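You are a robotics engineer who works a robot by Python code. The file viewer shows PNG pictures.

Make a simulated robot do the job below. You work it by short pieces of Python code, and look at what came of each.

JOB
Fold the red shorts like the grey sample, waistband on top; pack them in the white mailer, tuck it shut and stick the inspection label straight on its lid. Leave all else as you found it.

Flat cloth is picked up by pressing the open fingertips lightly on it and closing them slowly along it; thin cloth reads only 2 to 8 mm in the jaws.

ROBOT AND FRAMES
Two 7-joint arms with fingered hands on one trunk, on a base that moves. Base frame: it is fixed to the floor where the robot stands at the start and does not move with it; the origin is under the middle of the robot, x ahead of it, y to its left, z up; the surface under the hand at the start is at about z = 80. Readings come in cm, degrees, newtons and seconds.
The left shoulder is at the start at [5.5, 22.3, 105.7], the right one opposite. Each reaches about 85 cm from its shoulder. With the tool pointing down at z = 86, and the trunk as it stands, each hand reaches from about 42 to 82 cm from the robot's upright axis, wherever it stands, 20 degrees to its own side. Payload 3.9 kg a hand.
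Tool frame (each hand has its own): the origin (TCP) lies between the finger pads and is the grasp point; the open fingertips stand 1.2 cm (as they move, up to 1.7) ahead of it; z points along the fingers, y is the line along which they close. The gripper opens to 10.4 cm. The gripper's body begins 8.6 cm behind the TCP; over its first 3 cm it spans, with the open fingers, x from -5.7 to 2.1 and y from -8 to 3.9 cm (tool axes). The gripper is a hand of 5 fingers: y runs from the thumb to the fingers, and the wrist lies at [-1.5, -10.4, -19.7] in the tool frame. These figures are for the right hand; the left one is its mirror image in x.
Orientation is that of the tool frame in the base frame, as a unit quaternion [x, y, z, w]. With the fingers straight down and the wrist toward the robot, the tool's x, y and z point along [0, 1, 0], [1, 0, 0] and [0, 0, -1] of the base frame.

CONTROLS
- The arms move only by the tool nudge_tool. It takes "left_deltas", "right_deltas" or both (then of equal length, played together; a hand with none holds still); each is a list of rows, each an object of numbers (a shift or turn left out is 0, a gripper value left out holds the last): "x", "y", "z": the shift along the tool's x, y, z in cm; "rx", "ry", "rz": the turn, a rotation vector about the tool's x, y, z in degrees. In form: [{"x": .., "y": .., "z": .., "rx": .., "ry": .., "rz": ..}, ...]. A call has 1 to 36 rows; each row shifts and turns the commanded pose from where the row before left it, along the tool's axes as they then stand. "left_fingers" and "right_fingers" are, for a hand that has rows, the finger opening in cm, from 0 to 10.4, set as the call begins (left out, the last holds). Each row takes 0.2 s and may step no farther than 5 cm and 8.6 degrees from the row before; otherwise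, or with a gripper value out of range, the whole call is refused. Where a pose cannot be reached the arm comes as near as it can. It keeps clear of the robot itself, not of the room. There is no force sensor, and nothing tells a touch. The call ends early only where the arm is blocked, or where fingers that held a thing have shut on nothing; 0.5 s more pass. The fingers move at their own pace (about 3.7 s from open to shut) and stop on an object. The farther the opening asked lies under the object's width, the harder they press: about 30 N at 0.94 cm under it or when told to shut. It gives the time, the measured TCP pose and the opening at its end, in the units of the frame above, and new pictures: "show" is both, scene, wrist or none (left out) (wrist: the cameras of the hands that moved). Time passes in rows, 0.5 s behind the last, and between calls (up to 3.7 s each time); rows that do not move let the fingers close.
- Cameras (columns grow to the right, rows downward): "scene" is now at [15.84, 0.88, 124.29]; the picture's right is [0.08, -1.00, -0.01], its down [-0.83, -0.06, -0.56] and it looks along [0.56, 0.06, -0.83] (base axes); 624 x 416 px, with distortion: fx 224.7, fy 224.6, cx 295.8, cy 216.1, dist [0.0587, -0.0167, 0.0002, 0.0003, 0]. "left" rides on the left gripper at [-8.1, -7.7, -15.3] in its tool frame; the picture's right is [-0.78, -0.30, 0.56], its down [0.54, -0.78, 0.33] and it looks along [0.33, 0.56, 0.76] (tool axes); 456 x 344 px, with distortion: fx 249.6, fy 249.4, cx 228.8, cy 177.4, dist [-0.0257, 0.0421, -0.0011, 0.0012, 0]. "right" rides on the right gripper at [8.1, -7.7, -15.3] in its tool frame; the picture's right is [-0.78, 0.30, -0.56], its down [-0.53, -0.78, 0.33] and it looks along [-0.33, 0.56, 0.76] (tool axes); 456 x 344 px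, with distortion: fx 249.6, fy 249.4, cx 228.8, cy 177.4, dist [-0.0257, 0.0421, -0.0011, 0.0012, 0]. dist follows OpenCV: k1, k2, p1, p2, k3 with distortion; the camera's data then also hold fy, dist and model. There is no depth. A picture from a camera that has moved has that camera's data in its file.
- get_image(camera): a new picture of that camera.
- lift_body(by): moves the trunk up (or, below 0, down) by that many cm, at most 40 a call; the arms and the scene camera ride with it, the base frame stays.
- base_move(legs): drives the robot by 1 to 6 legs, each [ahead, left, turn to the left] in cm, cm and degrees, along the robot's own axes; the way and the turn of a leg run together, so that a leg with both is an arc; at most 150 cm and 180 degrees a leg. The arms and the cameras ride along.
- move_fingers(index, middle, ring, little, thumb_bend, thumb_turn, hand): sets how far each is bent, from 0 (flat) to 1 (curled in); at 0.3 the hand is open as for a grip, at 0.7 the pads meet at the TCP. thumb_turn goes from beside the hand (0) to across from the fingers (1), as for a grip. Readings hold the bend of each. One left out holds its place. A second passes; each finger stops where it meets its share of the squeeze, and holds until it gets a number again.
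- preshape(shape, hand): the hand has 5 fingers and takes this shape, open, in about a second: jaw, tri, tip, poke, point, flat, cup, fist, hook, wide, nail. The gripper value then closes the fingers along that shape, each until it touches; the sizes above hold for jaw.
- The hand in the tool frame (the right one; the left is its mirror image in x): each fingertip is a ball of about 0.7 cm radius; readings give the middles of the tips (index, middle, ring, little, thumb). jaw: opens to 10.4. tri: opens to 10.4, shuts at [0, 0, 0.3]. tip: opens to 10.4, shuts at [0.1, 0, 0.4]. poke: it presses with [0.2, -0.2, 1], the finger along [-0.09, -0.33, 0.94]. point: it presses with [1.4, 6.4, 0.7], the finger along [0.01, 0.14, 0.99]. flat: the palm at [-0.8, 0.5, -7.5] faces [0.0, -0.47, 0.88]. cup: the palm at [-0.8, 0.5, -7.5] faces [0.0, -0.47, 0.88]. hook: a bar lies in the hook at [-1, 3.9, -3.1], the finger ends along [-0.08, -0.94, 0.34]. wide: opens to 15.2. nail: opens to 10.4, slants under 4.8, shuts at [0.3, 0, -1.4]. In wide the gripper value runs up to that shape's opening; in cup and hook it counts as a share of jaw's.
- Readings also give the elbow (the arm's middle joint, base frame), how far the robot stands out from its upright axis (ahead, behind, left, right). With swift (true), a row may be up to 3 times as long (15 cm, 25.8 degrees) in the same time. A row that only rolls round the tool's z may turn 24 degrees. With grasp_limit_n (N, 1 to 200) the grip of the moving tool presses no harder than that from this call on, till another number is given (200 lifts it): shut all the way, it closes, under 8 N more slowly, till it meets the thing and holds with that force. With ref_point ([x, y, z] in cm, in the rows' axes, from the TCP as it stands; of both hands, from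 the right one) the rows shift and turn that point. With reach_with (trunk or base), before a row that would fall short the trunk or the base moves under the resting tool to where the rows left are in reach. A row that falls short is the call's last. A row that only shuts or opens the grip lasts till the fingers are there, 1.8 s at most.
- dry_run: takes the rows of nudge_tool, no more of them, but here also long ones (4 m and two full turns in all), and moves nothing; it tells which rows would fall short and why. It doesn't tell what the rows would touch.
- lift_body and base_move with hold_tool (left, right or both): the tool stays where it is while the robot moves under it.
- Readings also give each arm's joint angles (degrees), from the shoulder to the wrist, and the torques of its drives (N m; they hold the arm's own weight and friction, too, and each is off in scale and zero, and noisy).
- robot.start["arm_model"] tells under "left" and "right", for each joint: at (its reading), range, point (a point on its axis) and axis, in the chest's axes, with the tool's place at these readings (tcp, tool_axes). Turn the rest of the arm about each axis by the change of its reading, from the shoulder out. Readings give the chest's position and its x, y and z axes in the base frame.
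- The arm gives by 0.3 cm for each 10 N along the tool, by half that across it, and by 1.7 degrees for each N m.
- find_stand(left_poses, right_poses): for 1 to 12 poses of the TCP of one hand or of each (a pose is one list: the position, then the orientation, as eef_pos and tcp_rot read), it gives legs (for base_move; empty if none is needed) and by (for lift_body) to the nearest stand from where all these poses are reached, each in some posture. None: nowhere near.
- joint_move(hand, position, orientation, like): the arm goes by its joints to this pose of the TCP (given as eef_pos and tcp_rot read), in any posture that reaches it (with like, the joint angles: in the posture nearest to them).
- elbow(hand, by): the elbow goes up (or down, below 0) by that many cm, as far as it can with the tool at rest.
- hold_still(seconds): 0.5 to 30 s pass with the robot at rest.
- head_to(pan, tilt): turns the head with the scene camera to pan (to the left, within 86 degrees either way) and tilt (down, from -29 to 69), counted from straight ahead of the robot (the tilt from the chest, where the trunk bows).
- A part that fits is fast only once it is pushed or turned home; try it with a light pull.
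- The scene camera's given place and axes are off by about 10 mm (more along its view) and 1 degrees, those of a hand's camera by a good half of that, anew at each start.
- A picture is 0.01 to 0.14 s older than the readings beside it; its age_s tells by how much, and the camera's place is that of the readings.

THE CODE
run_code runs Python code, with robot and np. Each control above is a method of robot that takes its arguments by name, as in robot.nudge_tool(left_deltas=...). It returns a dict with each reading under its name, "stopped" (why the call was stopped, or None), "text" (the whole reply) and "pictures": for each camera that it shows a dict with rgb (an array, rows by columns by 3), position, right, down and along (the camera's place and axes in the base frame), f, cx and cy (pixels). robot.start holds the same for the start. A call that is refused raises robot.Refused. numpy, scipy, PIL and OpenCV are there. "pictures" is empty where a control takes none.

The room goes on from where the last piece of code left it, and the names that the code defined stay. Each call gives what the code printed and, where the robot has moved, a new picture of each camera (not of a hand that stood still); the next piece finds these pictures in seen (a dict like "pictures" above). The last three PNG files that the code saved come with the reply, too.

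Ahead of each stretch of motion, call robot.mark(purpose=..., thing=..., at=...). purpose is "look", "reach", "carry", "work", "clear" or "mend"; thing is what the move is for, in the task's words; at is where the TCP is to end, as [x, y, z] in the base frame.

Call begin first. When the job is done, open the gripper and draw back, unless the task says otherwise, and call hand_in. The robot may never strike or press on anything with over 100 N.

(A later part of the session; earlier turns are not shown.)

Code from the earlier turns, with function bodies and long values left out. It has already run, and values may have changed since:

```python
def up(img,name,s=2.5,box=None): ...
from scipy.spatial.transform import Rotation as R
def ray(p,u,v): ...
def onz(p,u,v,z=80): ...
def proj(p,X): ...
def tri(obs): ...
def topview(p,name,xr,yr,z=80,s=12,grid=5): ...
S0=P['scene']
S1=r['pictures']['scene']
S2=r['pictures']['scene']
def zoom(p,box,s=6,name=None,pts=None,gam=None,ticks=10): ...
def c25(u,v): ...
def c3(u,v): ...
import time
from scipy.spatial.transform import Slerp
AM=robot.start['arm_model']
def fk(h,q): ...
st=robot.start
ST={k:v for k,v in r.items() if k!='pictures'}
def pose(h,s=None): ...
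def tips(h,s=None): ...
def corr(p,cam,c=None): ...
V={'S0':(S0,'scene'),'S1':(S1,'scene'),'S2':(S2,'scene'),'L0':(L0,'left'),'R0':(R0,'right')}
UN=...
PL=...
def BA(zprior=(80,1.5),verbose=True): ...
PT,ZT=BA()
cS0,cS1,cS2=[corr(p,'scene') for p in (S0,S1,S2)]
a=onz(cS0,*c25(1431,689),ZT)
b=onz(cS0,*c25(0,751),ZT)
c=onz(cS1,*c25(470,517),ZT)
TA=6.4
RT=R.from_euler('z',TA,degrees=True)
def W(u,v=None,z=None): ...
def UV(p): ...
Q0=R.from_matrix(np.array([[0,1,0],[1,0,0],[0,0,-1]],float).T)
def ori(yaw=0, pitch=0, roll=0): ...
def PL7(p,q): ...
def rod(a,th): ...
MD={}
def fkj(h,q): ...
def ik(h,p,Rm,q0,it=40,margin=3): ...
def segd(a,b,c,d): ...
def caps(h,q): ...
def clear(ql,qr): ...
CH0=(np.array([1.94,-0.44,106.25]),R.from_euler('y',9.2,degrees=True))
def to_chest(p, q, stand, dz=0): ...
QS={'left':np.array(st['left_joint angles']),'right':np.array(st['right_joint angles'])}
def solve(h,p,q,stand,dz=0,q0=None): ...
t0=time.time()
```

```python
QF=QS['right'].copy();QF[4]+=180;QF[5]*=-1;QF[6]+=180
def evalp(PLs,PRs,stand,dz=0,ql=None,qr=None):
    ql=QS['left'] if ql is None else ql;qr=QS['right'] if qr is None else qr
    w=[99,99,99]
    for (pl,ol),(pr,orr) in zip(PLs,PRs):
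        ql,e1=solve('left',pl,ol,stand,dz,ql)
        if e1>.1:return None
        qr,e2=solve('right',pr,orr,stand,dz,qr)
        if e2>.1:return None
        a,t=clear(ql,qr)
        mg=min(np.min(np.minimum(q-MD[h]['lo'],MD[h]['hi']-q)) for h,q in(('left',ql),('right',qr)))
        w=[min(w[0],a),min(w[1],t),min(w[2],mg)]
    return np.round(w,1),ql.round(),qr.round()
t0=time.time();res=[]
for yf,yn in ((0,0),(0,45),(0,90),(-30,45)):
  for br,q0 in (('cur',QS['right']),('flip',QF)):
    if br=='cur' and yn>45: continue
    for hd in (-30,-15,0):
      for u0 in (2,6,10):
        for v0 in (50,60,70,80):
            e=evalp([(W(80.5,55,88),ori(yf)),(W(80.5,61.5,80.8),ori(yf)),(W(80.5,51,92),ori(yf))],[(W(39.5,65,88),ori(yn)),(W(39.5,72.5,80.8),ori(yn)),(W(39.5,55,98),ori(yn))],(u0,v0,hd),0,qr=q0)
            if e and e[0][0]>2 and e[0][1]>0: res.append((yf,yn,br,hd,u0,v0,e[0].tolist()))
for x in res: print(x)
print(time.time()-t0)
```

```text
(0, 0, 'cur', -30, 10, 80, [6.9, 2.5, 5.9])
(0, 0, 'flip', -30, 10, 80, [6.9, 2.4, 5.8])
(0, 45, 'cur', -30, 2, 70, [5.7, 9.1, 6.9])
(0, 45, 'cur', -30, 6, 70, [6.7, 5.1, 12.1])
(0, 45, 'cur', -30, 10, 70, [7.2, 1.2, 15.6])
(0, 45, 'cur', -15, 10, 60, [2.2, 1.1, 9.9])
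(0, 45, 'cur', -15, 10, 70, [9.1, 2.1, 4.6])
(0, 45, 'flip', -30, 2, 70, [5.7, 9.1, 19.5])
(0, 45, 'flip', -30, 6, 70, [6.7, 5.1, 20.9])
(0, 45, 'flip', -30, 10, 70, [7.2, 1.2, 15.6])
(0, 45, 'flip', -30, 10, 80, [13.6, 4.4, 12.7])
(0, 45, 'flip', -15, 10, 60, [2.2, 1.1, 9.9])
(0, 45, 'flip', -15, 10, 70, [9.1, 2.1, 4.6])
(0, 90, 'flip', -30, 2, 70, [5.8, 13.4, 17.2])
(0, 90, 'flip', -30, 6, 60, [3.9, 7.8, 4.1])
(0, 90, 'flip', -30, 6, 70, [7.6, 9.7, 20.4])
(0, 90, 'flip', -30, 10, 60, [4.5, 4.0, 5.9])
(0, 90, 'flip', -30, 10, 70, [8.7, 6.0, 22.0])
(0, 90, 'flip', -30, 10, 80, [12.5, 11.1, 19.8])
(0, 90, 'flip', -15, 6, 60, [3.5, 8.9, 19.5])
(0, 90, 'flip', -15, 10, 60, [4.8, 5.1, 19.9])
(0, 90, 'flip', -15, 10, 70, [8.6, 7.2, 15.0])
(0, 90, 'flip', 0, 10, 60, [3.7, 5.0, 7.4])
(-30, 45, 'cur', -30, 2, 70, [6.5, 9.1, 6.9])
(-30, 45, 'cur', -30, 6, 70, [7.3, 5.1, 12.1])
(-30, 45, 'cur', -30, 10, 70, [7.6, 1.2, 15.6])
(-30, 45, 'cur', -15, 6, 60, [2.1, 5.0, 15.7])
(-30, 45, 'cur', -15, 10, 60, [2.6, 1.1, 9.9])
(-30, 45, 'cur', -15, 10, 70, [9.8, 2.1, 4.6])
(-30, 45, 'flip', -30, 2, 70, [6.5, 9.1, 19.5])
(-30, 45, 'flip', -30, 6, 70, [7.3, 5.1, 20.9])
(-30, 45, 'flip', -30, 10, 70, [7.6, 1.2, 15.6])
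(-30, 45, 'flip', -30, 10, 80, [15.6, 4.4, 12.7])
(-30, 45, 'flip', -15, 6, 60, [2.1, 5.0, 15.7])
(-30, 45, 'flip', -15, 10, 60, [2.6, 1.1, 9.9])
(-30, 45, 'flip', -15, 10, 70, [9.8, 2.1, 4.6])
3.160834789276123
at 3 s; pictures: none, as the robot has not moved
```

```python
res=[];t0=time.time()
for yf,yn in ((0,20),(0,30),(0,45),(-20,30)):
  for hd in (-35,-28,-20):
    for u0 in (4,8):
      for v0 in (66,72,78):
        e=evalp([(W(80.5,55,88),ori(yf)),(W(80.5,61.5,80.8),ori(yf)),(W(80.5,57,88),ori(yf))],[(W(39.5,65,88),ori(yn)),(W(39.5,72.5,80.8),ori(yn)),(W(39.5,57,97),ori(yn))],(u0,v0,hd))
        if not e or e[0][0]<3 or e[0][1]<1: continue
        for sh in (22,28):
            e2=evalp([(W(80.5,33,89),ori(yf)),(W(80.5,27,82),ori(yf))],[(W(39.5,33,97),ori(yn)),(W(39.5,16,82),ori(yn))],(u0,v0-sh,hd),0,e[1],e[2])
            print(yf,yn,hd,u0,v0,sh,e[0],e2 and e2[0])
print(time.time()-t0)
```

```text
0 20 -35 4 78 22 [ 6.3  8.3 23.8] None
0 20 -35 4 78 28 [ 6.3  8.3 23.8] [17.3  9.9  6.9]
0 20 -35 8 72 22 [ 3.7  2.5 14.7] [18.8  6.8  8.5]
0 20 -35 8 72 28 [ 3.7  2.5 14.7] [13.7  3.5 19.1]
0 20 -35 8 78 22 [ 7.7  4.4 15.3] None
0 20 -35 8 78 28 [ 7.7  4.4 15.3] [18.8  6.8  8.9]
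0 20 -28 4 72 22 [ 3.3  6.7 20. ] None
0 20 -28 4 72 28 [ 3.3  6.7 20. ] [14.7  7.6 21. ]
0 20 -28 8 72 22 [ 4.5  3.  13.3] [18.4  7.4 11.9]
0 20 -28 8 72 28 [ 4.5  3.  13.3] [15.4  4.  13.2]
0 20 -28 8 78 22 [ 8.4  4.8 10. ] None
0 20 -28 8 78 28 [ 8.4  4.8 10. ] [18.4  7.4 12.2]
0 20 -20 8 72 22 [5.  3.6 7.6] None
0 20 -20 8 72 28 [5.  3.6 7.6] [16.4  4.7  6.6]
0 30 -35 4 72 22 [ 4.5  7.2 16.6] None
0 30 -35 4 72 28 [ 4.5  7.2 16.6] [15.5  7.2  4. ]
0 30 -35 4 78 22 [ 8.1  7.9 16.7] None
0 30 -35 4 78 28 [ 8.1  7.9 16.7] None
0 30 -35 8 72 22 [ 5.2  3.4 17.7] None
0 30 -35 8 72 28 [ 5.2  3.4 17.7] [15.3  3.8  6.8]
0 30 -35 8 78 22 [ 9.5  4.1 17.1] None
0 30 -35 8 78 28 [ 9.5  4.1 17.1] None
0 30 -28 4 72 22 [ 5.   7.6 22.3] None
0 30 -28 4 72 28 [ 5.   7.6 22.3] [15.9  7.7  8.3]
0 30 -28 8 72 22 [ 6.2  3.7 14.2] None
0 30 -28 8 72 28 [ 6.2  3.7 14.2] [17.1  4.3 10.9]
0 30 -28 8 78 22 [10.2  4.6 11.6] None
0 30 -28 8 78 28 [10.2  4.6 11.6] None
0 30 -20 8 66 22 [ 3.   3.1 11.3] [17.   5.1  9.7]
0 30 -20 8 66 28 [ 3.   3.1 11.3] [13.9  2.4  6.1]
0 30 -20 8 72 22 [6.8 4.2 8.4] None
0 30 -20 8 72 28 [6.8 4.2 8.4] [17.   5.1  9.7]
0 45 -35 4 66 22 [3.  6.1 8.8] None
0 45 -35 4 66 28 [3.  6.1 8.8] None
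0 45 -35 4 72 22 [7.  7.  6.1] None
0 45 -35 4 72 28 [7.  7.  6.1] None
0 45 -35 8 66 22 [3.3 2.2 9.9] None
0 45 -35 8 66 28 [3.3 2.2 9.9] None
0 45 -35 8 72 22 [ 7.6  3.  11.2] None
0 45 -35 8 72 28 [ 7.6  3.  11.2] None
0 45 -28 4 66 22 [ 4.   6.5 15.1] None
0 45 -28 4 66 28 [ 4.   6.5 15.1] None
0 45 -28 4 72 22 [ 7.7  7.4 11.1] None
0 45 -28 4 72 28 [ 7.7  7.4 11.1] None
0 45 -28 8 66 22 [ 4.5  2.6 15.5] None
0 45 -28 8 66 28 [ 4.5  2.6 15.5] [14.5  2.4  9.4]
0 45 -28 8 72 22 [ 8.8  3.4 16.3] None
0 45 -28 8 72 28 [ 8.8  3.4 16.3] None
0 45 -28 8 78 22 [11.8  5.2  4.5] None
0 45 -28 8 78 28 [11.8  5.2  4.5] None
0 45 -20 4 66 22 [ 4.5  7.  21.8] None
0 45 -20 4 66 28 [ 4.5  7.  21.8] [13.7  6.7  3. ]
0 45 -20 8 66 22 [ 5.5  3.1 14. ] None
0 45 -20 8 66 28 [ 5.5  3.1 14. ] [15.8  3.1  5.8]
0 45 -20 8 72 22 [ 9.5  4.  10.9] None
0 45 -20 8 72 28 [ 9.5  4.  10.9] None
-20 30 -35 4 72 22 [ 4.9  7.2 16.6] None
-20 30 -35 4 72 28 [ 4.9  7.2 16.6] [15.8  7.2  4. ]
-20 30 -35 4 78 22 [ 9.   7.9 16.7] None
-20 30 -35 4 78 28 [ 9.   7.9 16.7] None
-20 30 -35 8 72 22 [ 5.4  3.4 17.7] None
-20 30 -35 8 72 28 [ 5.4  3.4 17.7] [15.3  3.8  6.8]
-20 30 -35 8 78 22 [10.1  4.1 17.1] None
-20 30 -35 8 78 28 [10.1  4.1 17.1] None
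-20 30 -28 4 72 22 [ 5.7  7.6 22.3] None
-20 30 -28 4 72 28 [ 5.7  7.6 22.3] [17.2  7.7  8.3]
-20 30 -28 4 78 22 [ 9.3  8.4 19.9] None
-20 30 -28 4 78 28 [ 9.3  8.4 19.9] None
-20 30 -28 8 72 22 [ 6.7  3.7 14.2] None
-20 30 -28 8 72 28 [ 6.7  3.7 14.2] [17.4  4.3 10.9]
-20 30 -28 8 78 22 [10.9  4.6 11.6] None
-20 30 -28 8 78 28 [10.9  4.6 11.6] None
-20 30 -20 4 72 22 [ 5.8  8.1 16.1] None
-20 30 -20 4 72 28 [ 5.8  8.1 16.1] [16.3  8.4 12.4]
-20 30 -20 8 66 22 [ 3.4  3.1 11.3] [18.8  5.1  9.7]
-20 30 -20 8 66 28 [ 3.4  3.1 11.3] [14.2  2.4  6.1]
-20 30 -20 8 72 22 [7.6 4.2 8.4] [19.   6.5  3. ]
-20 30 -20 8 72 28 [7.6 4.2 8.4] [18.8  5.1  9.7]
-20 30 -20 8 78 22 [11.1  5.2  5.2] None
-20 30 -20 8 78 28 [11.1  5.2  5.2] [19.   6.5  3. ]
1.806459903717041
at 3 s; pictures: none, as the robot has not moved
```

```python
LOG=[]
def upd(r,show=True):
    global ST
    ST={k:v for k,v in r.items() if k!='pictures'};LOG.append(ST)
    if show:
        print('t',r['time_s'],'stopped',r['stopped'])
        for h in('left','right'):
            print(' ',h,UV(r[h+'_eef_pos']).round(2),'w',r[h+'_gripper_width'],'q',r[h+'_joint angles'],'el',UV(r[h+'_elbow']).round())
        b=r['robot x, y, heading'];print('  base',UV([b[0],b[1],0])[:2].round(1),round(b[2]-TA,1),'chest',r['chest position'])
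    return r
def leg_to(u,v,hd):
    b=ST['robot x, y, heading'];tgt=W(u,v,0);d=R.from_euler('z',-b[2],degrees=True).apply(tgt-[b[0],b[1],0])[:2]
    th=np.radians(hd+TA-b[2])
    if abs(th)>1e-4:
        Vm=np.array([[np.sin(th),-(1-np.cos(th))],[1-np.cos(th),np.sin(th)]])/th;d=np.linalg.solve(Vm,d)
    return [float(d[0]),float(d[1]),float(np.degrees(th))]
robot.mark(purpose='reach',thing='red shorts',at=list(W(61,80,103)))
upd(robot.head_to(pan=18,tilt=42),False)
lg=leg_to(6,73,-27);print(lg)
r=upd(robot.base_move(legs=[lg]))
S3=r['pictures']['scene'];ST3=ST
up(S3['rgb'],'a.png')
```

```text
[-14.92063252278432, 71.54284502452762, -20.8]
t 8.6 stopped None
  left [ 61.44  82.36 103.13] w 10.36 q [86.5, 73.7, -38.8, 119.0, 80.4, -98.2, 38.6] el [ 45. 112. 105.]
  right [ 49.07  37.61 104.47] w 10.36 q [113.8, 33.4, -74.3, 101.9, -107.5, 96.6, -115.0] el [ 18.  22. 113.]
  base [ 6.5 71.6] -27.3 chest [0.19, 71.26, 106.25]
at 9 s; pictures: scene, right, left, a.png
```

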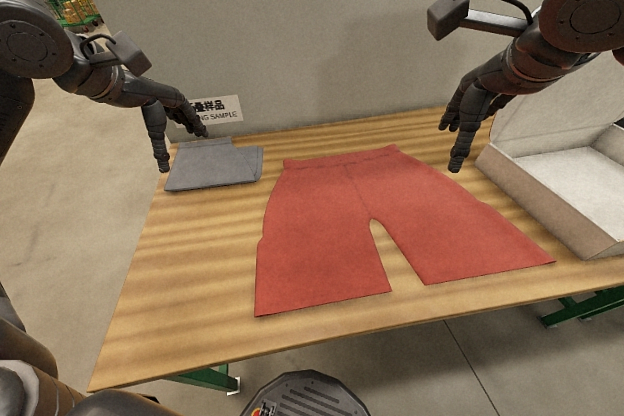

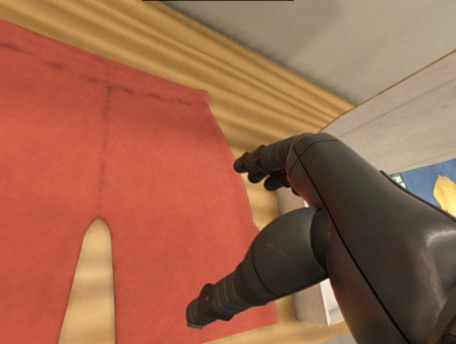

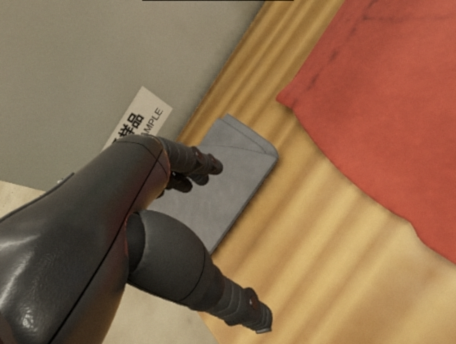

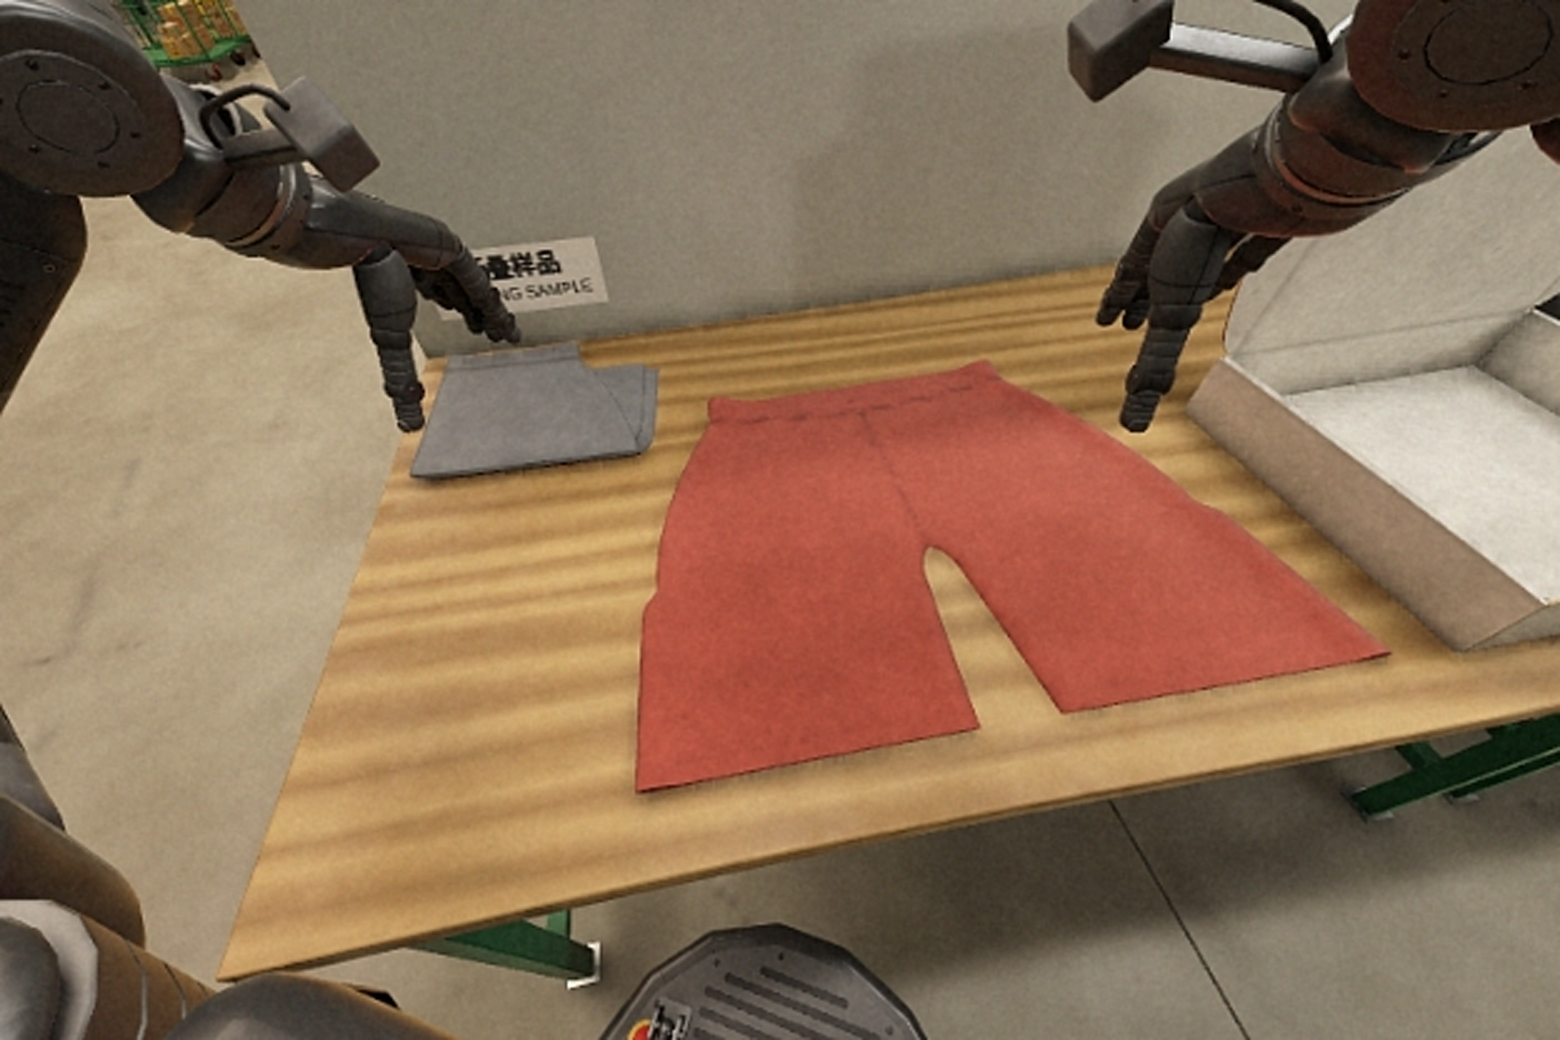

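```python
L3=seen['left'];R3=seen['right']
V.update({'S3':(S3,'scene'),'L3':(L3,'left'),'R3':(R3,'right')})
def tv(p,cam,name,ur,vr,z=None,s=12,grid=5):
    q=corr(p,cam)
    for k in('position','right','down','along'): q[k]=UV(q[k])
    return topview(q,name,ur,vr,ZT+0.3 if z is None else z,s,grid)
tv(S3,'scene','a.png',(25,105),(0,110))
up(R3['rgb'],'b.png',3);up(L3['rgb'],'c.png',3)
```

```text
at 9 s; pictures: a.png, b.png, c.png
```

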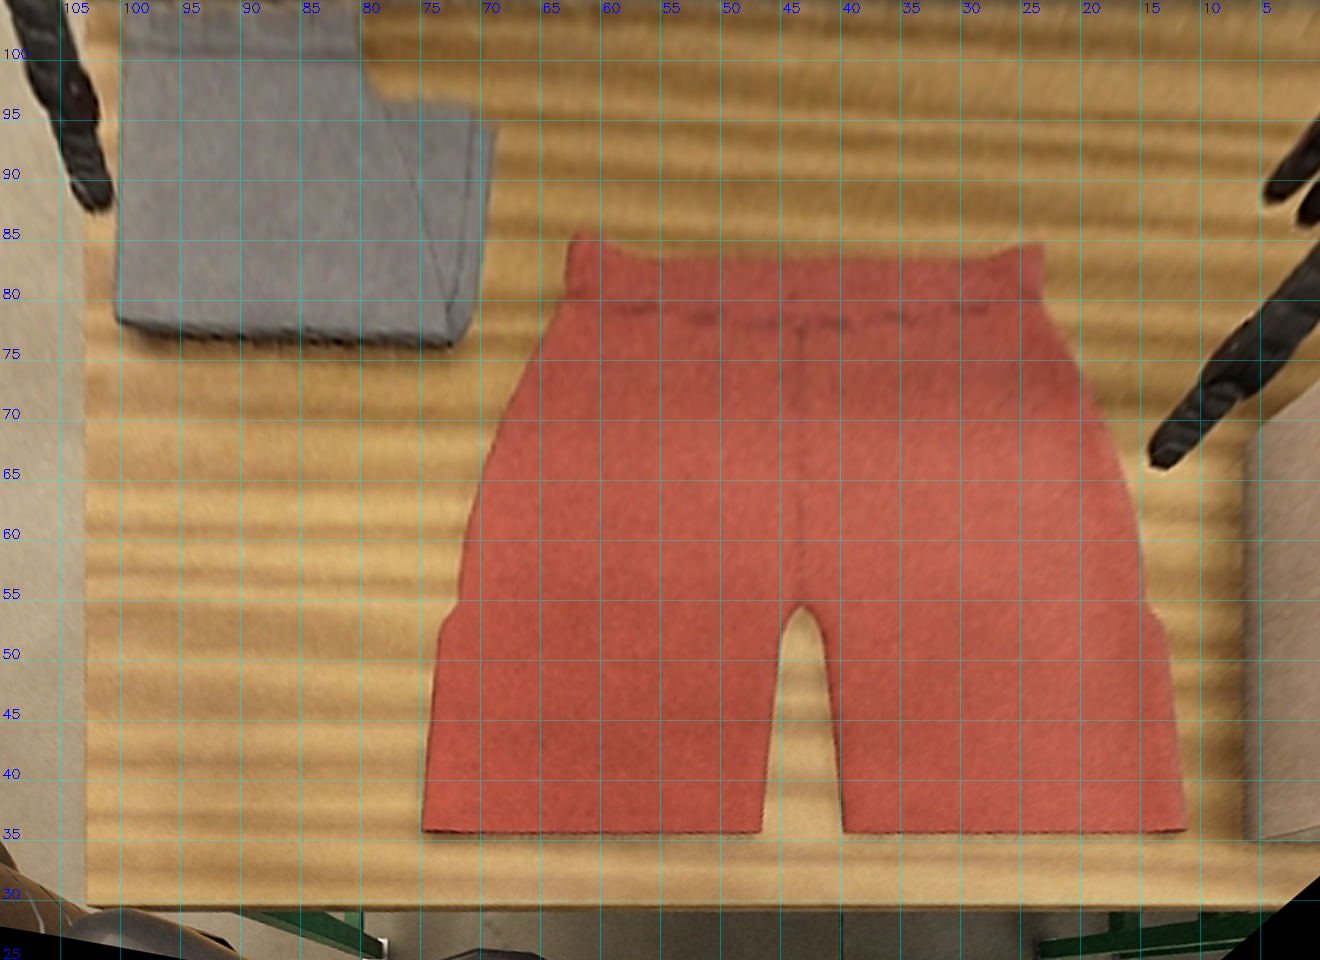

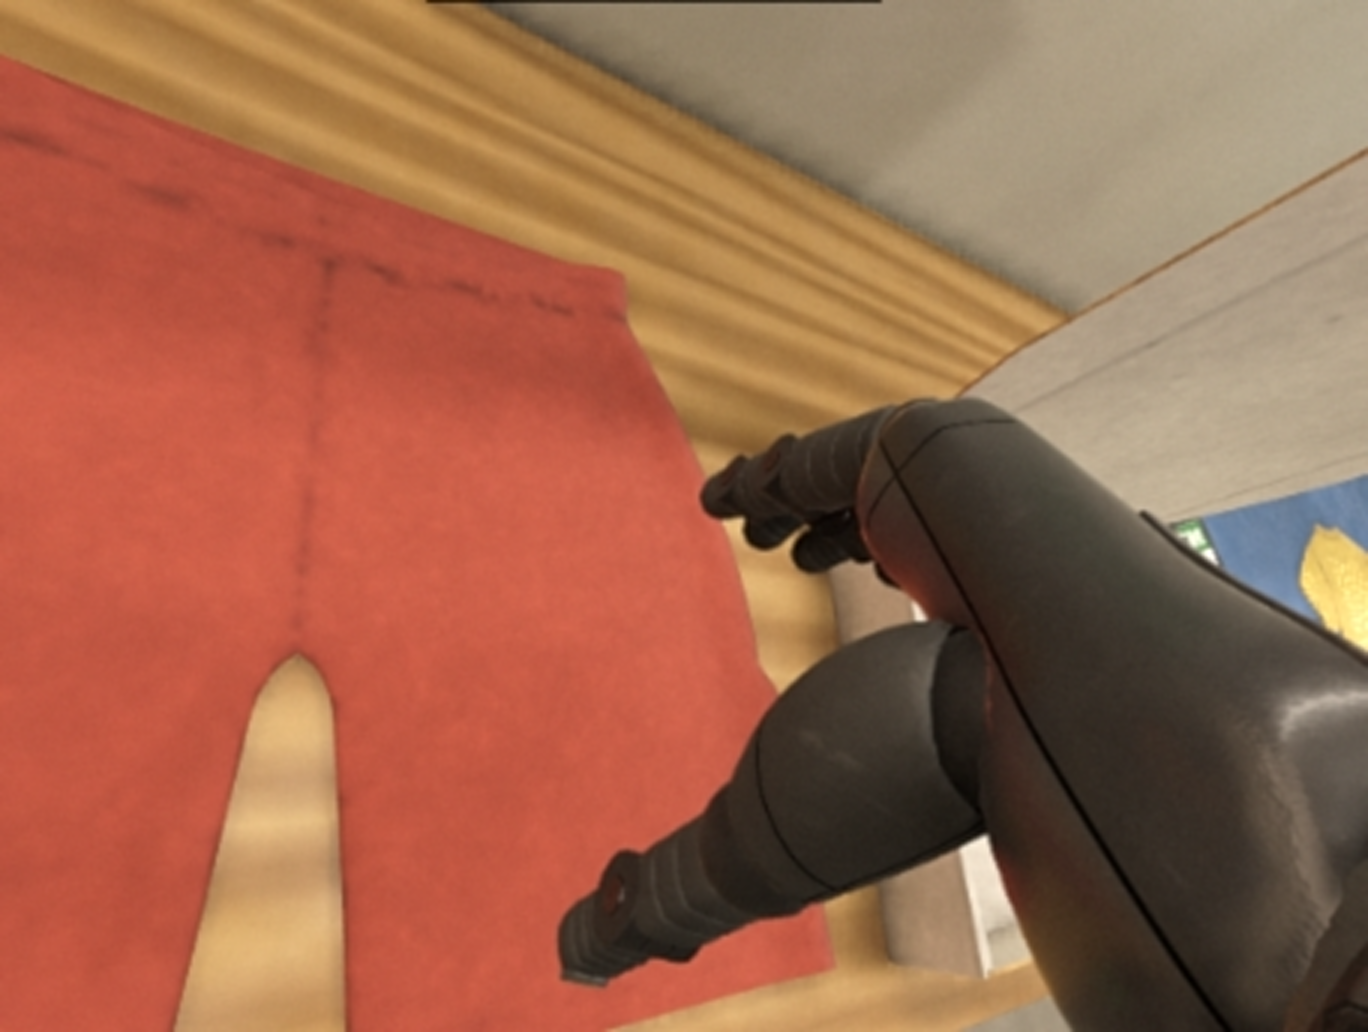

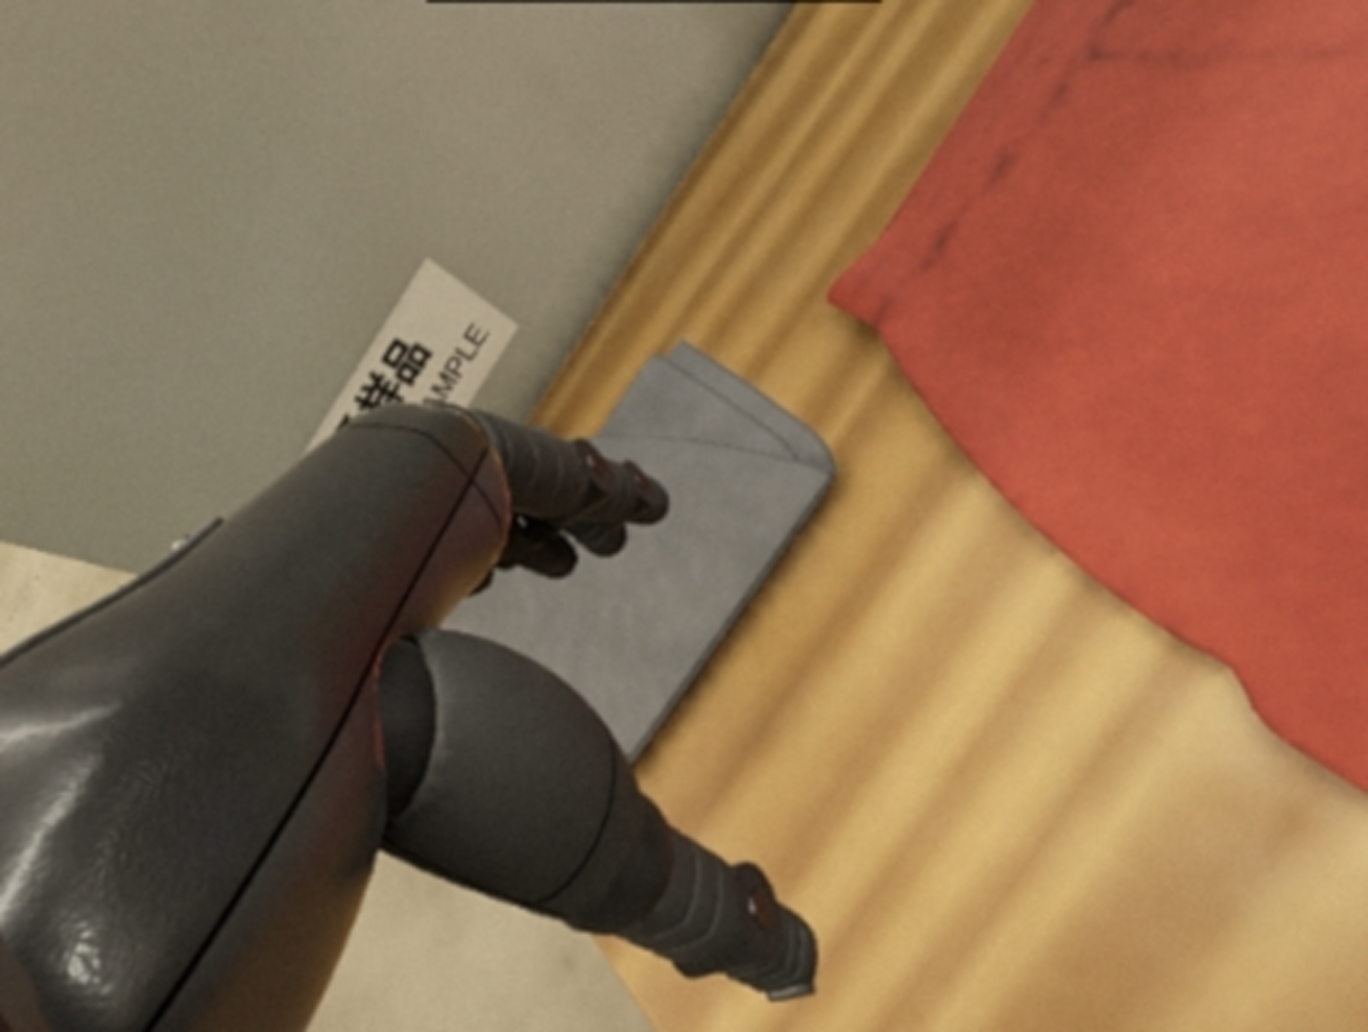

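```python
UN['crotch']+=[('S3',c25(930,547)),('R3',c3(297,654))]
UN['hemRo']+=[('S3',c25(1391,654)),('R3',c3(834,965))]
UN['hemRi']+=[('S3',c25(1061,713))];UN['hemLi']+=[('S3',c25(980,727))]
UN['hemLo']=[('S1',c25(510,498)),('S3',c25(636,793))];PL['hemLo']=0.2
UN['waistR']+=[('S3',c25(988,360)),('R3',c3(625,273))]
UN['waistL']=[('S0',c25(232,320)),('S2',c25(183,652)),('S3',c25(711,398)),('L3',c3(828,296))]
UN['seamT']=[('S0',c25(374,355)),('S1',c25(865,421)),('S2',c25(328,676)),('S3',c25(863,413)),('R3',c3(329,262)),('L3',c3(1097,52))];PL['seamT']=0.3
UN['hingeL']+=[('S3',c25(1226,358))];UN['floorBR']+=[('S3',c25(1477,365))];UN['frontLbot']+=[('S3',c25(1462,650)),('R3',c3(889,962))]
for k in('crotch','hemRo','hemRi','hemLi','hemLo','kink','seamT'): PL.pop(k,None)
PT,ZT=BA()
for n in PT: print(n,UV(PT[n]).round(1))
zoom(S3,(155,125,275,200),12,'a.png',gam=1)
zoom(S0,(0,85,110,160),12,'b.png',gam=1)
zoom(S3,(470,80,624,270),6,'c.png',gam=1)
```

```text
rms 0.62 zt 80.29 +- 0.2
{'scene': [0.41, 0.04, -2.25, 0.74, 0.04, 0.35], 'left': [0.03, -0.4, 0.14, -0.03, -0.01, 0.35], 'right': [0.15, -0.24, -0.02, -0.12, 0.07, -0.33]}
[(('crotch', 'S1'), np.float64(2.9)), (('seamT', 'S1'), np.float64(-2.6))]
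waistR [83.6 23.8 80.9]
crotch [54.4 43.4 80.4]
kink [54.9 14.8 80.1]
hingeL [68.3  5.9 87.5]
hingeR [ 68.1 -31.   87.6]
floorBL [68.   5.3 80.6]
floorBR [ 68.1 -30.7  80.5]
frontLtop [35.1  6.1 87.2]
frontRtop [ 36.  -32.9  85.6]
frontLbot [35.   6.2 80.4]
frontRbot [ 35.  -31.6  80.3]
hemRo [35.7 11.7 80.5]
hemRi [35.6 39.9 80.3]
hemLi [35.7 46.7 80.3]
lidL [ 69.    5.1 120.3]
flapL [ 68.8  11.6 117.3]
spot [59.4 -2.8 80.6]
hemLo [35.5 74.8 80.7]
waistL [83.5 62.6 81.5]
seamT [77.4 43.4 80.4]
at 9 s; pictures: a.png, b.png, c.png
```

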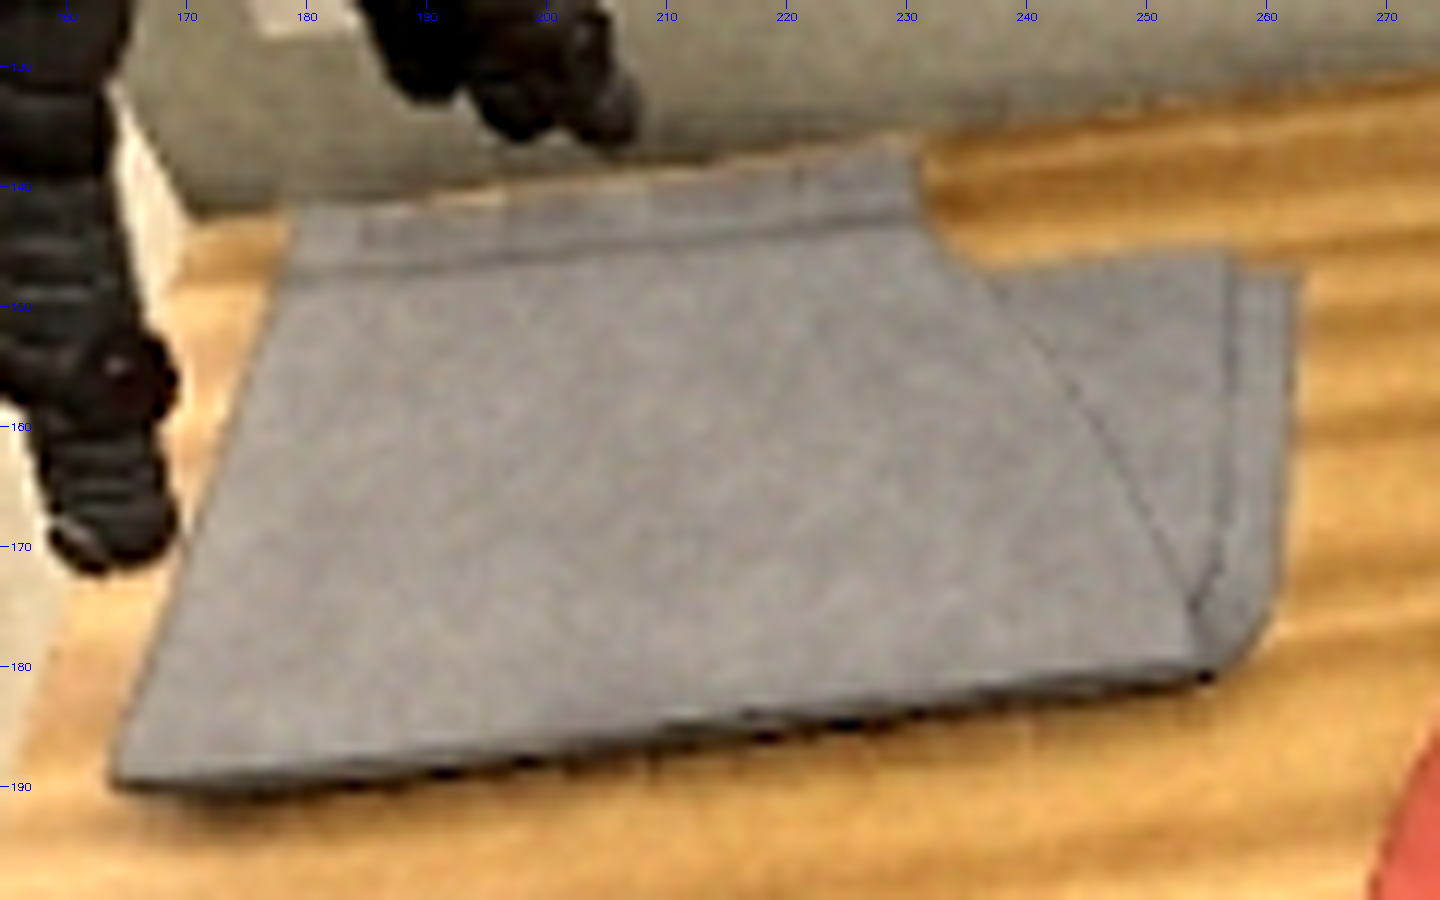

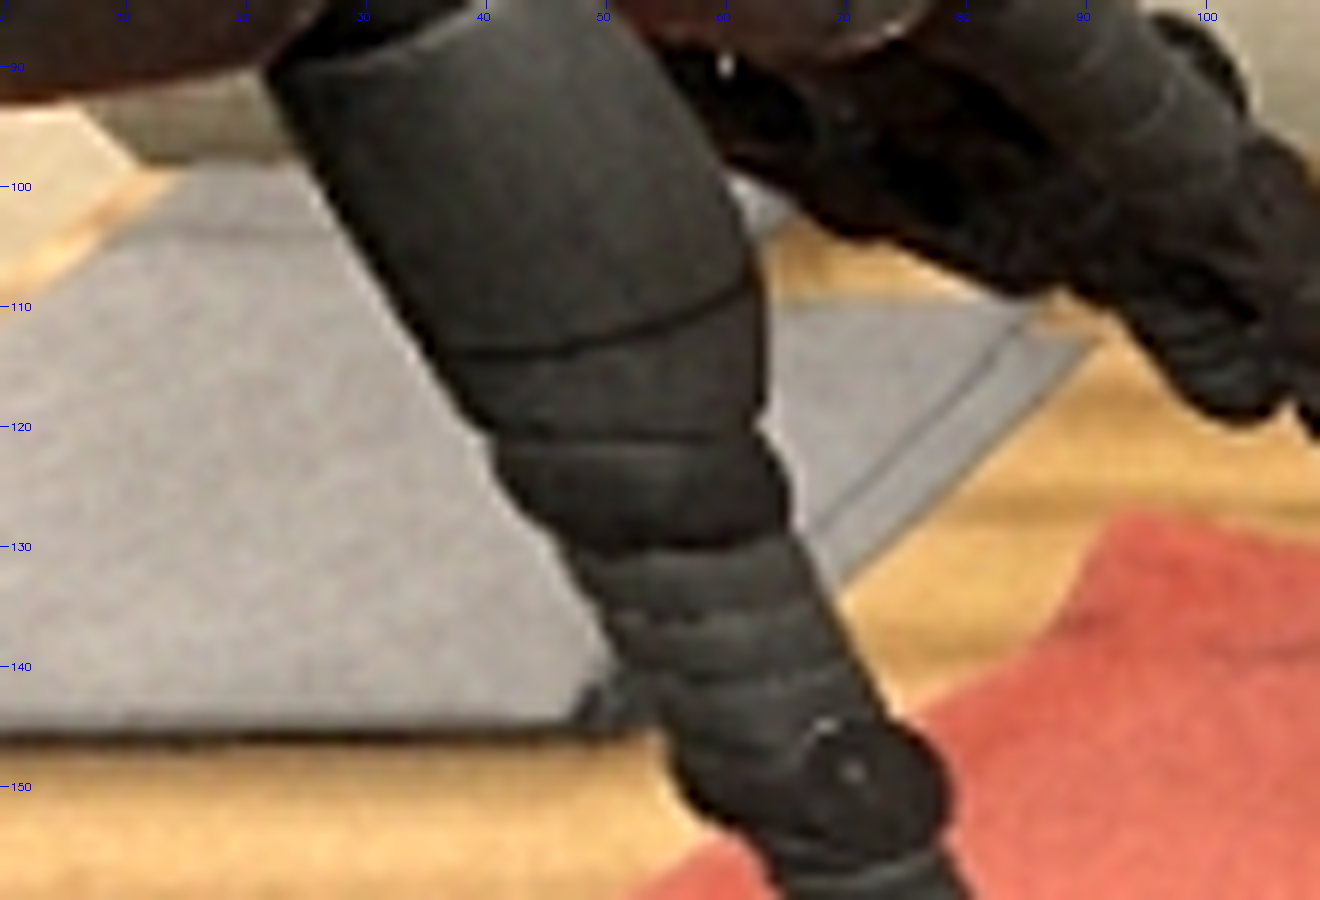

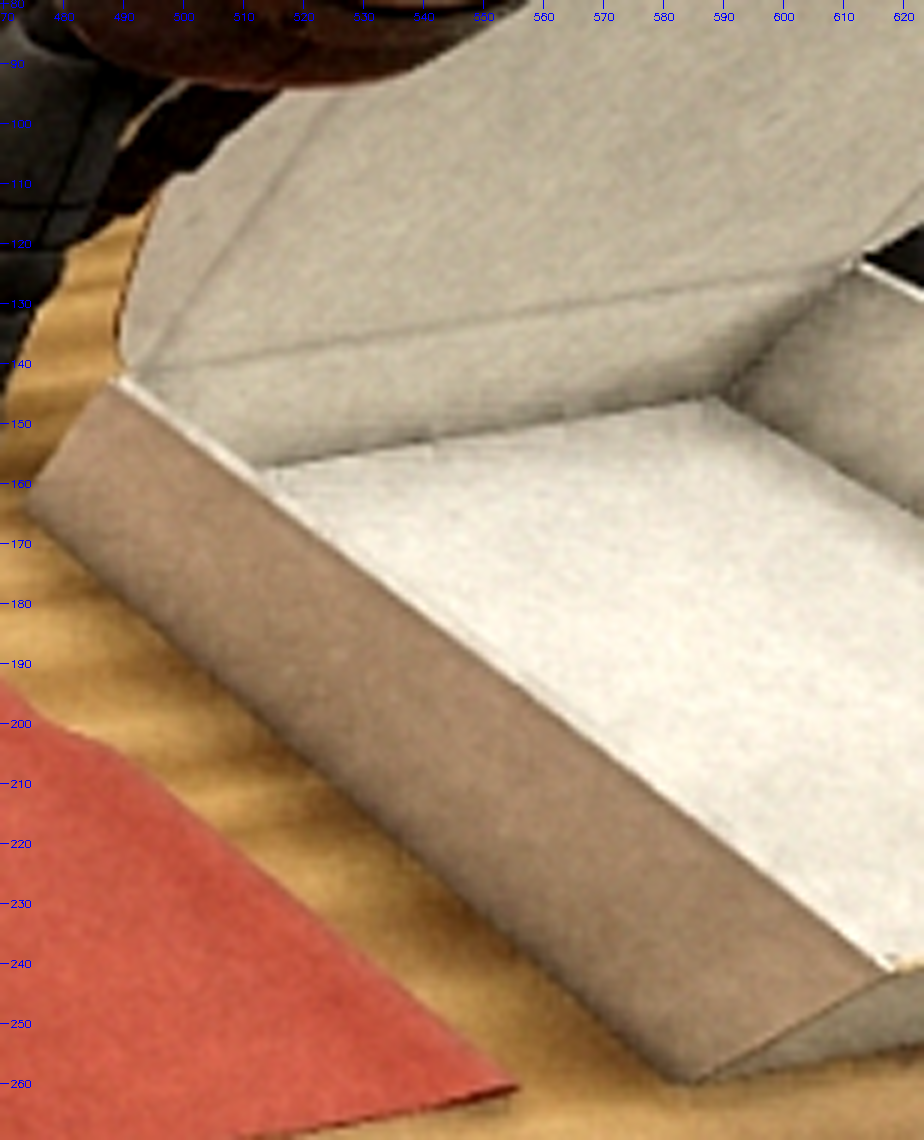

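```python
cv_=lambda k:corr(*V[k])
def triv(*obs):
    X,e=tri([(cv_(k),*uv) for k,uv in obs]);return UV(X).round(1),e
print('hem low',triv(('S3',(262.8,147)),('S0',(91,112.3)),('L3',c3(684,341))))
print('hem up',triv(('S3',(257.5,145.3)),('S0',(86,109.3)),('L3',c3(660,354))))
print('waist far L',triv(('S3',(179.3,141.7)),('S0',(15.3,98.3))))
print('fold near R',triv(('S3',(255,180)),('S0',(47,145)),('L3',c3(834,476))))
print('fold near L',triv(('S3',(163.5,189.3)),('S1',(247.5,117))))
for z in (82,83): print(z,[UV(onz(cv_('S3'),*p,z)).round(1) for p in ((179.3,141.7),(230.5,136.5),(163.5,189),(255,180))])

def path_rows(p0,q0,way,n=None,vmax=3.5,wmax=6.0,ease=True):
    """way: list of (pos(base frame), Rotation); smooth spline through them -> list of poses"""
    from scipy.interpolate import PchipInterpolator
    Ps=np.array([p0]+[w[0] for w in way]);Qs=R.concatenate([q0]+[w[1] for w in way])
    seg=np.array([max(np.linalg.norm(Ps[i+1]-Ps[i])/vmax,np.degrees((Qs[i].inv()*Qs[i+1]).magnitude())/wmax,1e-3) for i in range(len(way))])
    s=np.concatenate([[0],np.cumsum(seg)])
    need=int(np.ceil(s[-1]*(1.3 if ease else 1.0)))
    if n is None: return max(need,1)
    t=np.arange(1,n+1)/n
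    if ease:
        a=0.22;vv=1/(1-a)
        t=np.where(t<a,vv*t*t/(2*a),np.where(t>1-a,1-vv*(1-t)**2/(2*a),vv*(t-a/2)))
    t=np.clip(t*s[-1],0,s[-1])
    return list(zip(PchipInterpolator(s,Ps)(t),Slerp(s,Qs)(t)))
def to_rows(p,q,poses):
    rows=[]
    for p1,q1 in poses:
        d=q.inv().apply(p1-p);rv=np.degrees((q.inv()*q1).as_rotvec())
        rows.append({k:round(float(x),4) for k,x in zip(('x','y','z','rx','ry','rz'),list(d)+list(rv))});p,q=p1,q1
    return rows
CMD={}
def cur(h): return CMD.get(h) or pose(h)
def plan(left=None,right=None,n=None,vmax=3.5,wmax=6.0,ease=True):
    ws={h:w for h,w in(('left',left),('right',right)) if w}
    if n is None: n=max(path_rows(*cur(h),w,None,vmax,wmax,ease) for h,w in ws.items())
    return {h:path_rows(*cur(h),w,n,vmax,wmax,ease) for h,w in ws.items()}
def run(pl,dry=False,show='none',**kw):
    a={h+'_deltas':to_rows(*cur(h),ps) for h,ps in pl.items()}
    if dry:
        d=robot.dry_run(**a);print(len(list(pl.values())[0]),'rows:',d['text']);return d
    r=robot.nudge_tool(**a,show=show,**kw) if show!='none' else robot.nudge_tool(**a,**kw)
    upd(r)
    for h,ps in pl.items():
        if r['stopped']: CMD.pop(h,None)
        else: CMD[h]=ps[-1]
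        p,q=pose(h);print('  err',h,UV(p-ps[-1][0]).round(2),np.degrees((q*ps[-1][1].inv()).as_rotvec()).round(1))
    return r
def go(left=None,right=None,n=None,vmax=3.5,wmax=6.0,ease=True,**kw):
    return run(plan(left,right,n,vmax,wmax,ease),**kw)
go(left=[(W(78,62,88),ori(-15)),(W(79.5,60.5,81),ori(-15))],right=[(W(42,60,94),ori(10)),(W(39.8,72,85),ori(25)),(W(39.8,72,81),ori(25))],dry=True)
```

```text
hem low (array([94.1, 68.8, 80.5]), [0.02, 0.08, 0.07])
hem up (array([95.1, 70.5, 80.9]), [0.1, 0.17, 0.07])
waist far L (array([103. ,  98.9,  81.5]), [0.09, 0.09])
fold near R (array([75.6, 72.6, 81.1]), [0.13, 0.07, 0.1])
fold near L (array([74.3, 95.7, 88.6]), [3.91, 3.91])
82 [array([102.2,  98.6,  82. ]), array([101.4,  80. ,  82. ]), array([76.6, 99.3, 82. ]), array([74.6, 72.4, 82. ])]
83 [array([100.4,  97.9,  83. ]), array([99.6, 79.7, 83. ]), array([75.3, 98.6, 83. ]), array([73.4, 72.2, 83. ])]
17 rows: every row is in reach
left fingertips at the last pose, as now bent (base frame): [[77.8, 67.5, 80.9], [78.2, 69.2, 80.8], [78.5, 70.9, 81.2], [78.4, 72.4, 83.1], [66.3, 69.9, 81.0]]
right fingertips at the last pose, as now bent (base frame): [[36.1, 79.6, 80.8], [37.0, 78.2, 80.7], [37.9, 76.7, 81.1], [38.5, 75.4, 83.0], [26.4, 73.0, 80.9]]
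at 9 s; pictures: scene
```

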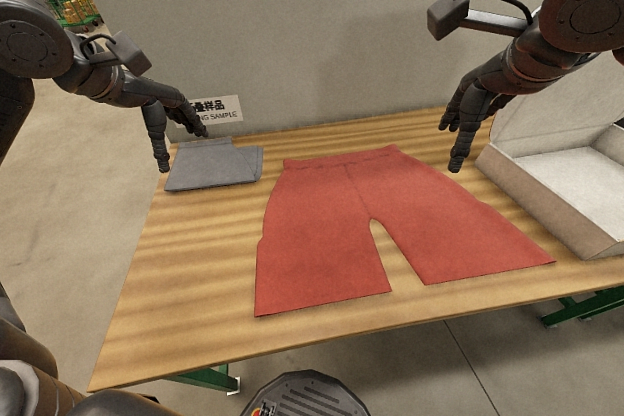

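```python
gL=W(79,60.7,84);gR=W(39.8,72.2,84)
pl=plan(left=[(W(77,63,91),ori(-20)),(gL,ori(-20))],right=[(W(43,60,95),ori(5)),(W(40,71,88),ori(18)),(gR,ori(18))])
robot.mark(purpose='reach',thing='left edge of the red shorts',at=list(gL))
r=run(pl,left_fingers=6.0,right_fingers=6.0)
for h in('left','right'): print(ST[h+'_fingertips'],UV(tips(h)).round(1).tolist(),ST[h+'_joint torques'])
print(clear(np.array(ST['left_joint angles']),np.array(ST['right_joint angles'])))
```

```text
t 12.8 stopped None
  left [78.97 60.78 84.13] w 5.94 q [79.6, 32.1, -58.1, 73.1, 43.6, -75.7, 40.4] el [53. 91. 97.]
  right [39.71 72.29 84.1 ] w 5.97 q [97.5, -2.4, -92.7, 122.0, -129.4, 82.2, -97.8] el [ 32.  37. 105.]
  base [ 6.5 71.6] -27.3 chest [0.28, 71.39, 106.32]
  err left [-0.03  0.08  0.13] [-0.2 -0.1 -0.2]
  err right [-0.09  0.09  0.1 ] [0.1 0.2 0.1]
[[-0.72, 3.66, 0.42], [1.12, 3.72, 0.41], [2.72, 3.83, -0.01], [4.24, 3.57, -1.16], [-0.02, -3.84, 0.3]] [[82.2, 58.8, 83.7], [82.8, 60.5, 83.7], [83.5, 62.0, 84.1], [83.8, 63.5, 85.3], [75.4, 62.1, 83.8]] [14.2, 1.63, 6.54, 1.69, -0.4, 0.54, 0.15]
[[0.59, 3.74, 0.31], [-1.16, 3.68, 0.42], [-2.65, 3.74, -0.03], [-4.24, 3.56, -1.15], [-0.05, -3.75, 0.29]] [[43.1, 74.0, 83.8], [43.6, 72.3, 83.7], [44.1, 70.9, 84.1], [44.4, 69.4, 85.2], [36.2, 71.1, 83.8]] [15.91, 2.6, 7.53, -0.59, -0.79, -0.09, 0.04]
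(np.float64(3.770006516329211), np.float64(3.6618158797790663))
at 13 s; pictures: scene, right, left
```

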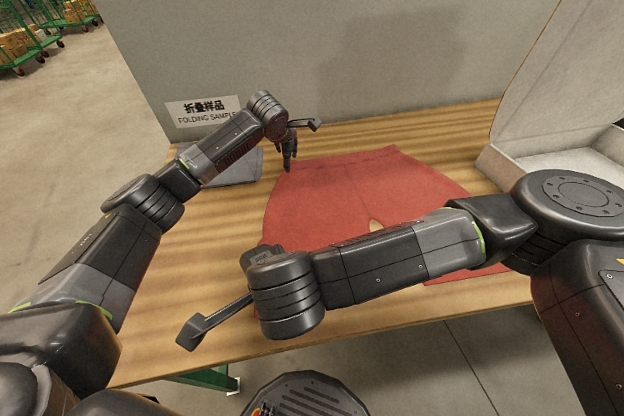

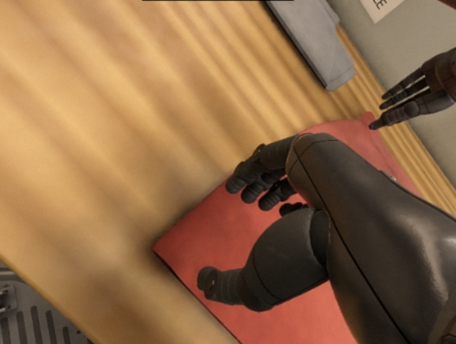

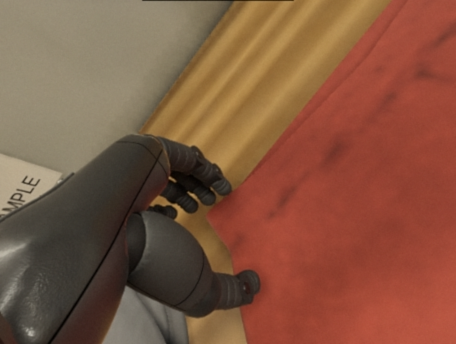

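```python
def force(h,s=None,ref=None):
    s=s or ST
    q=np.array(s[h+'_joint angles']);x,Rx,P_,A_=fkj(h,q)
    J=np.cross(A_,(x-P_)/100)
    dt=np.array(s[h+'_joint torques'])-np.array(ref[h+'_joint torques'])
    wts=np.array([1,1,1,1.5,4,4,6.])
    f=np.linalg.lstsq(J*wts[:,None],-dt*wts,rcond=None)[0]
    return UV(np.array(s['chest axes']).T@f).round(1)
REF=ST
gL=W(79,60.7,81.2);gR=W(39.8,72.2,81.2)
r=go(left=[(gL,ori(-20))],right=[(gR,ori(18))],n=5)
for h in('left','right'): print(ST[h+'_fingertips'],UV(tips(h)).round(2).tolist(),ST[h+'_joint torques'],force(h,ref=REF))
```

```text
t 14.3 stopped None
  left [78.98 60.82 81.49] w 5.94 q [78.1, 32.5, -60.6, 72.5, 43.1, -72.1, 41.9] el [53. 91. 96.]
  right [39.69 72.3  81.37] w 6.01 q [89.5, -1.9, -93.2, 121.4, -135.9, 84.7, -101.0] el [ 31.  37. 100.]
  base [ 6.5 71.6] -27.3 chest [0.23, 71.4, 106.32]
  err left [-0.02  0.12  0.29] [-0.2 -0.3 -0.2]
  err right [-0.11  0.1   0.17] [0.1 0.2 0.1]
[[-0.72, 3.66, 0.42], [1.12, 3.72, 0.41], [2.72, 3.83, -0.01], [4.24, 3.57, -1.16], [-0.02, -3.84, 0.3]] [[82.17, 58.87, 81.09], [82.86, 60.58, 81.1], [83.51, 62.04, 81.52], [83.79, 63.57, 82.66], [75.37, 62.12, 81.17]] [12.6, 1.25, 5.83, 1.42, -0.18, 0.51, 0.1] [-0.2  0.8  2.7]
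[[0.59, 3.74, 0.31], [-1.16, 3.68, 0.42], [-2.65, 3.74, -0.03], [-4.24, 3.56, -1.15], [-0.05, -3.75, 0.29]] [[43.06, 74.02, 81.05], [43.54, 72.34, 80.94], [44.06, 70.94, 81.38], [44.39, 69.37, 82.5], [36.14, 71.09, 81.09]] [14.5, 1.36, 6.28, -0.11, -0.59, -0.1, -0.06] [ 0.7 -0.8  2.4]
at 14 s; pictures: scene, right, left
```

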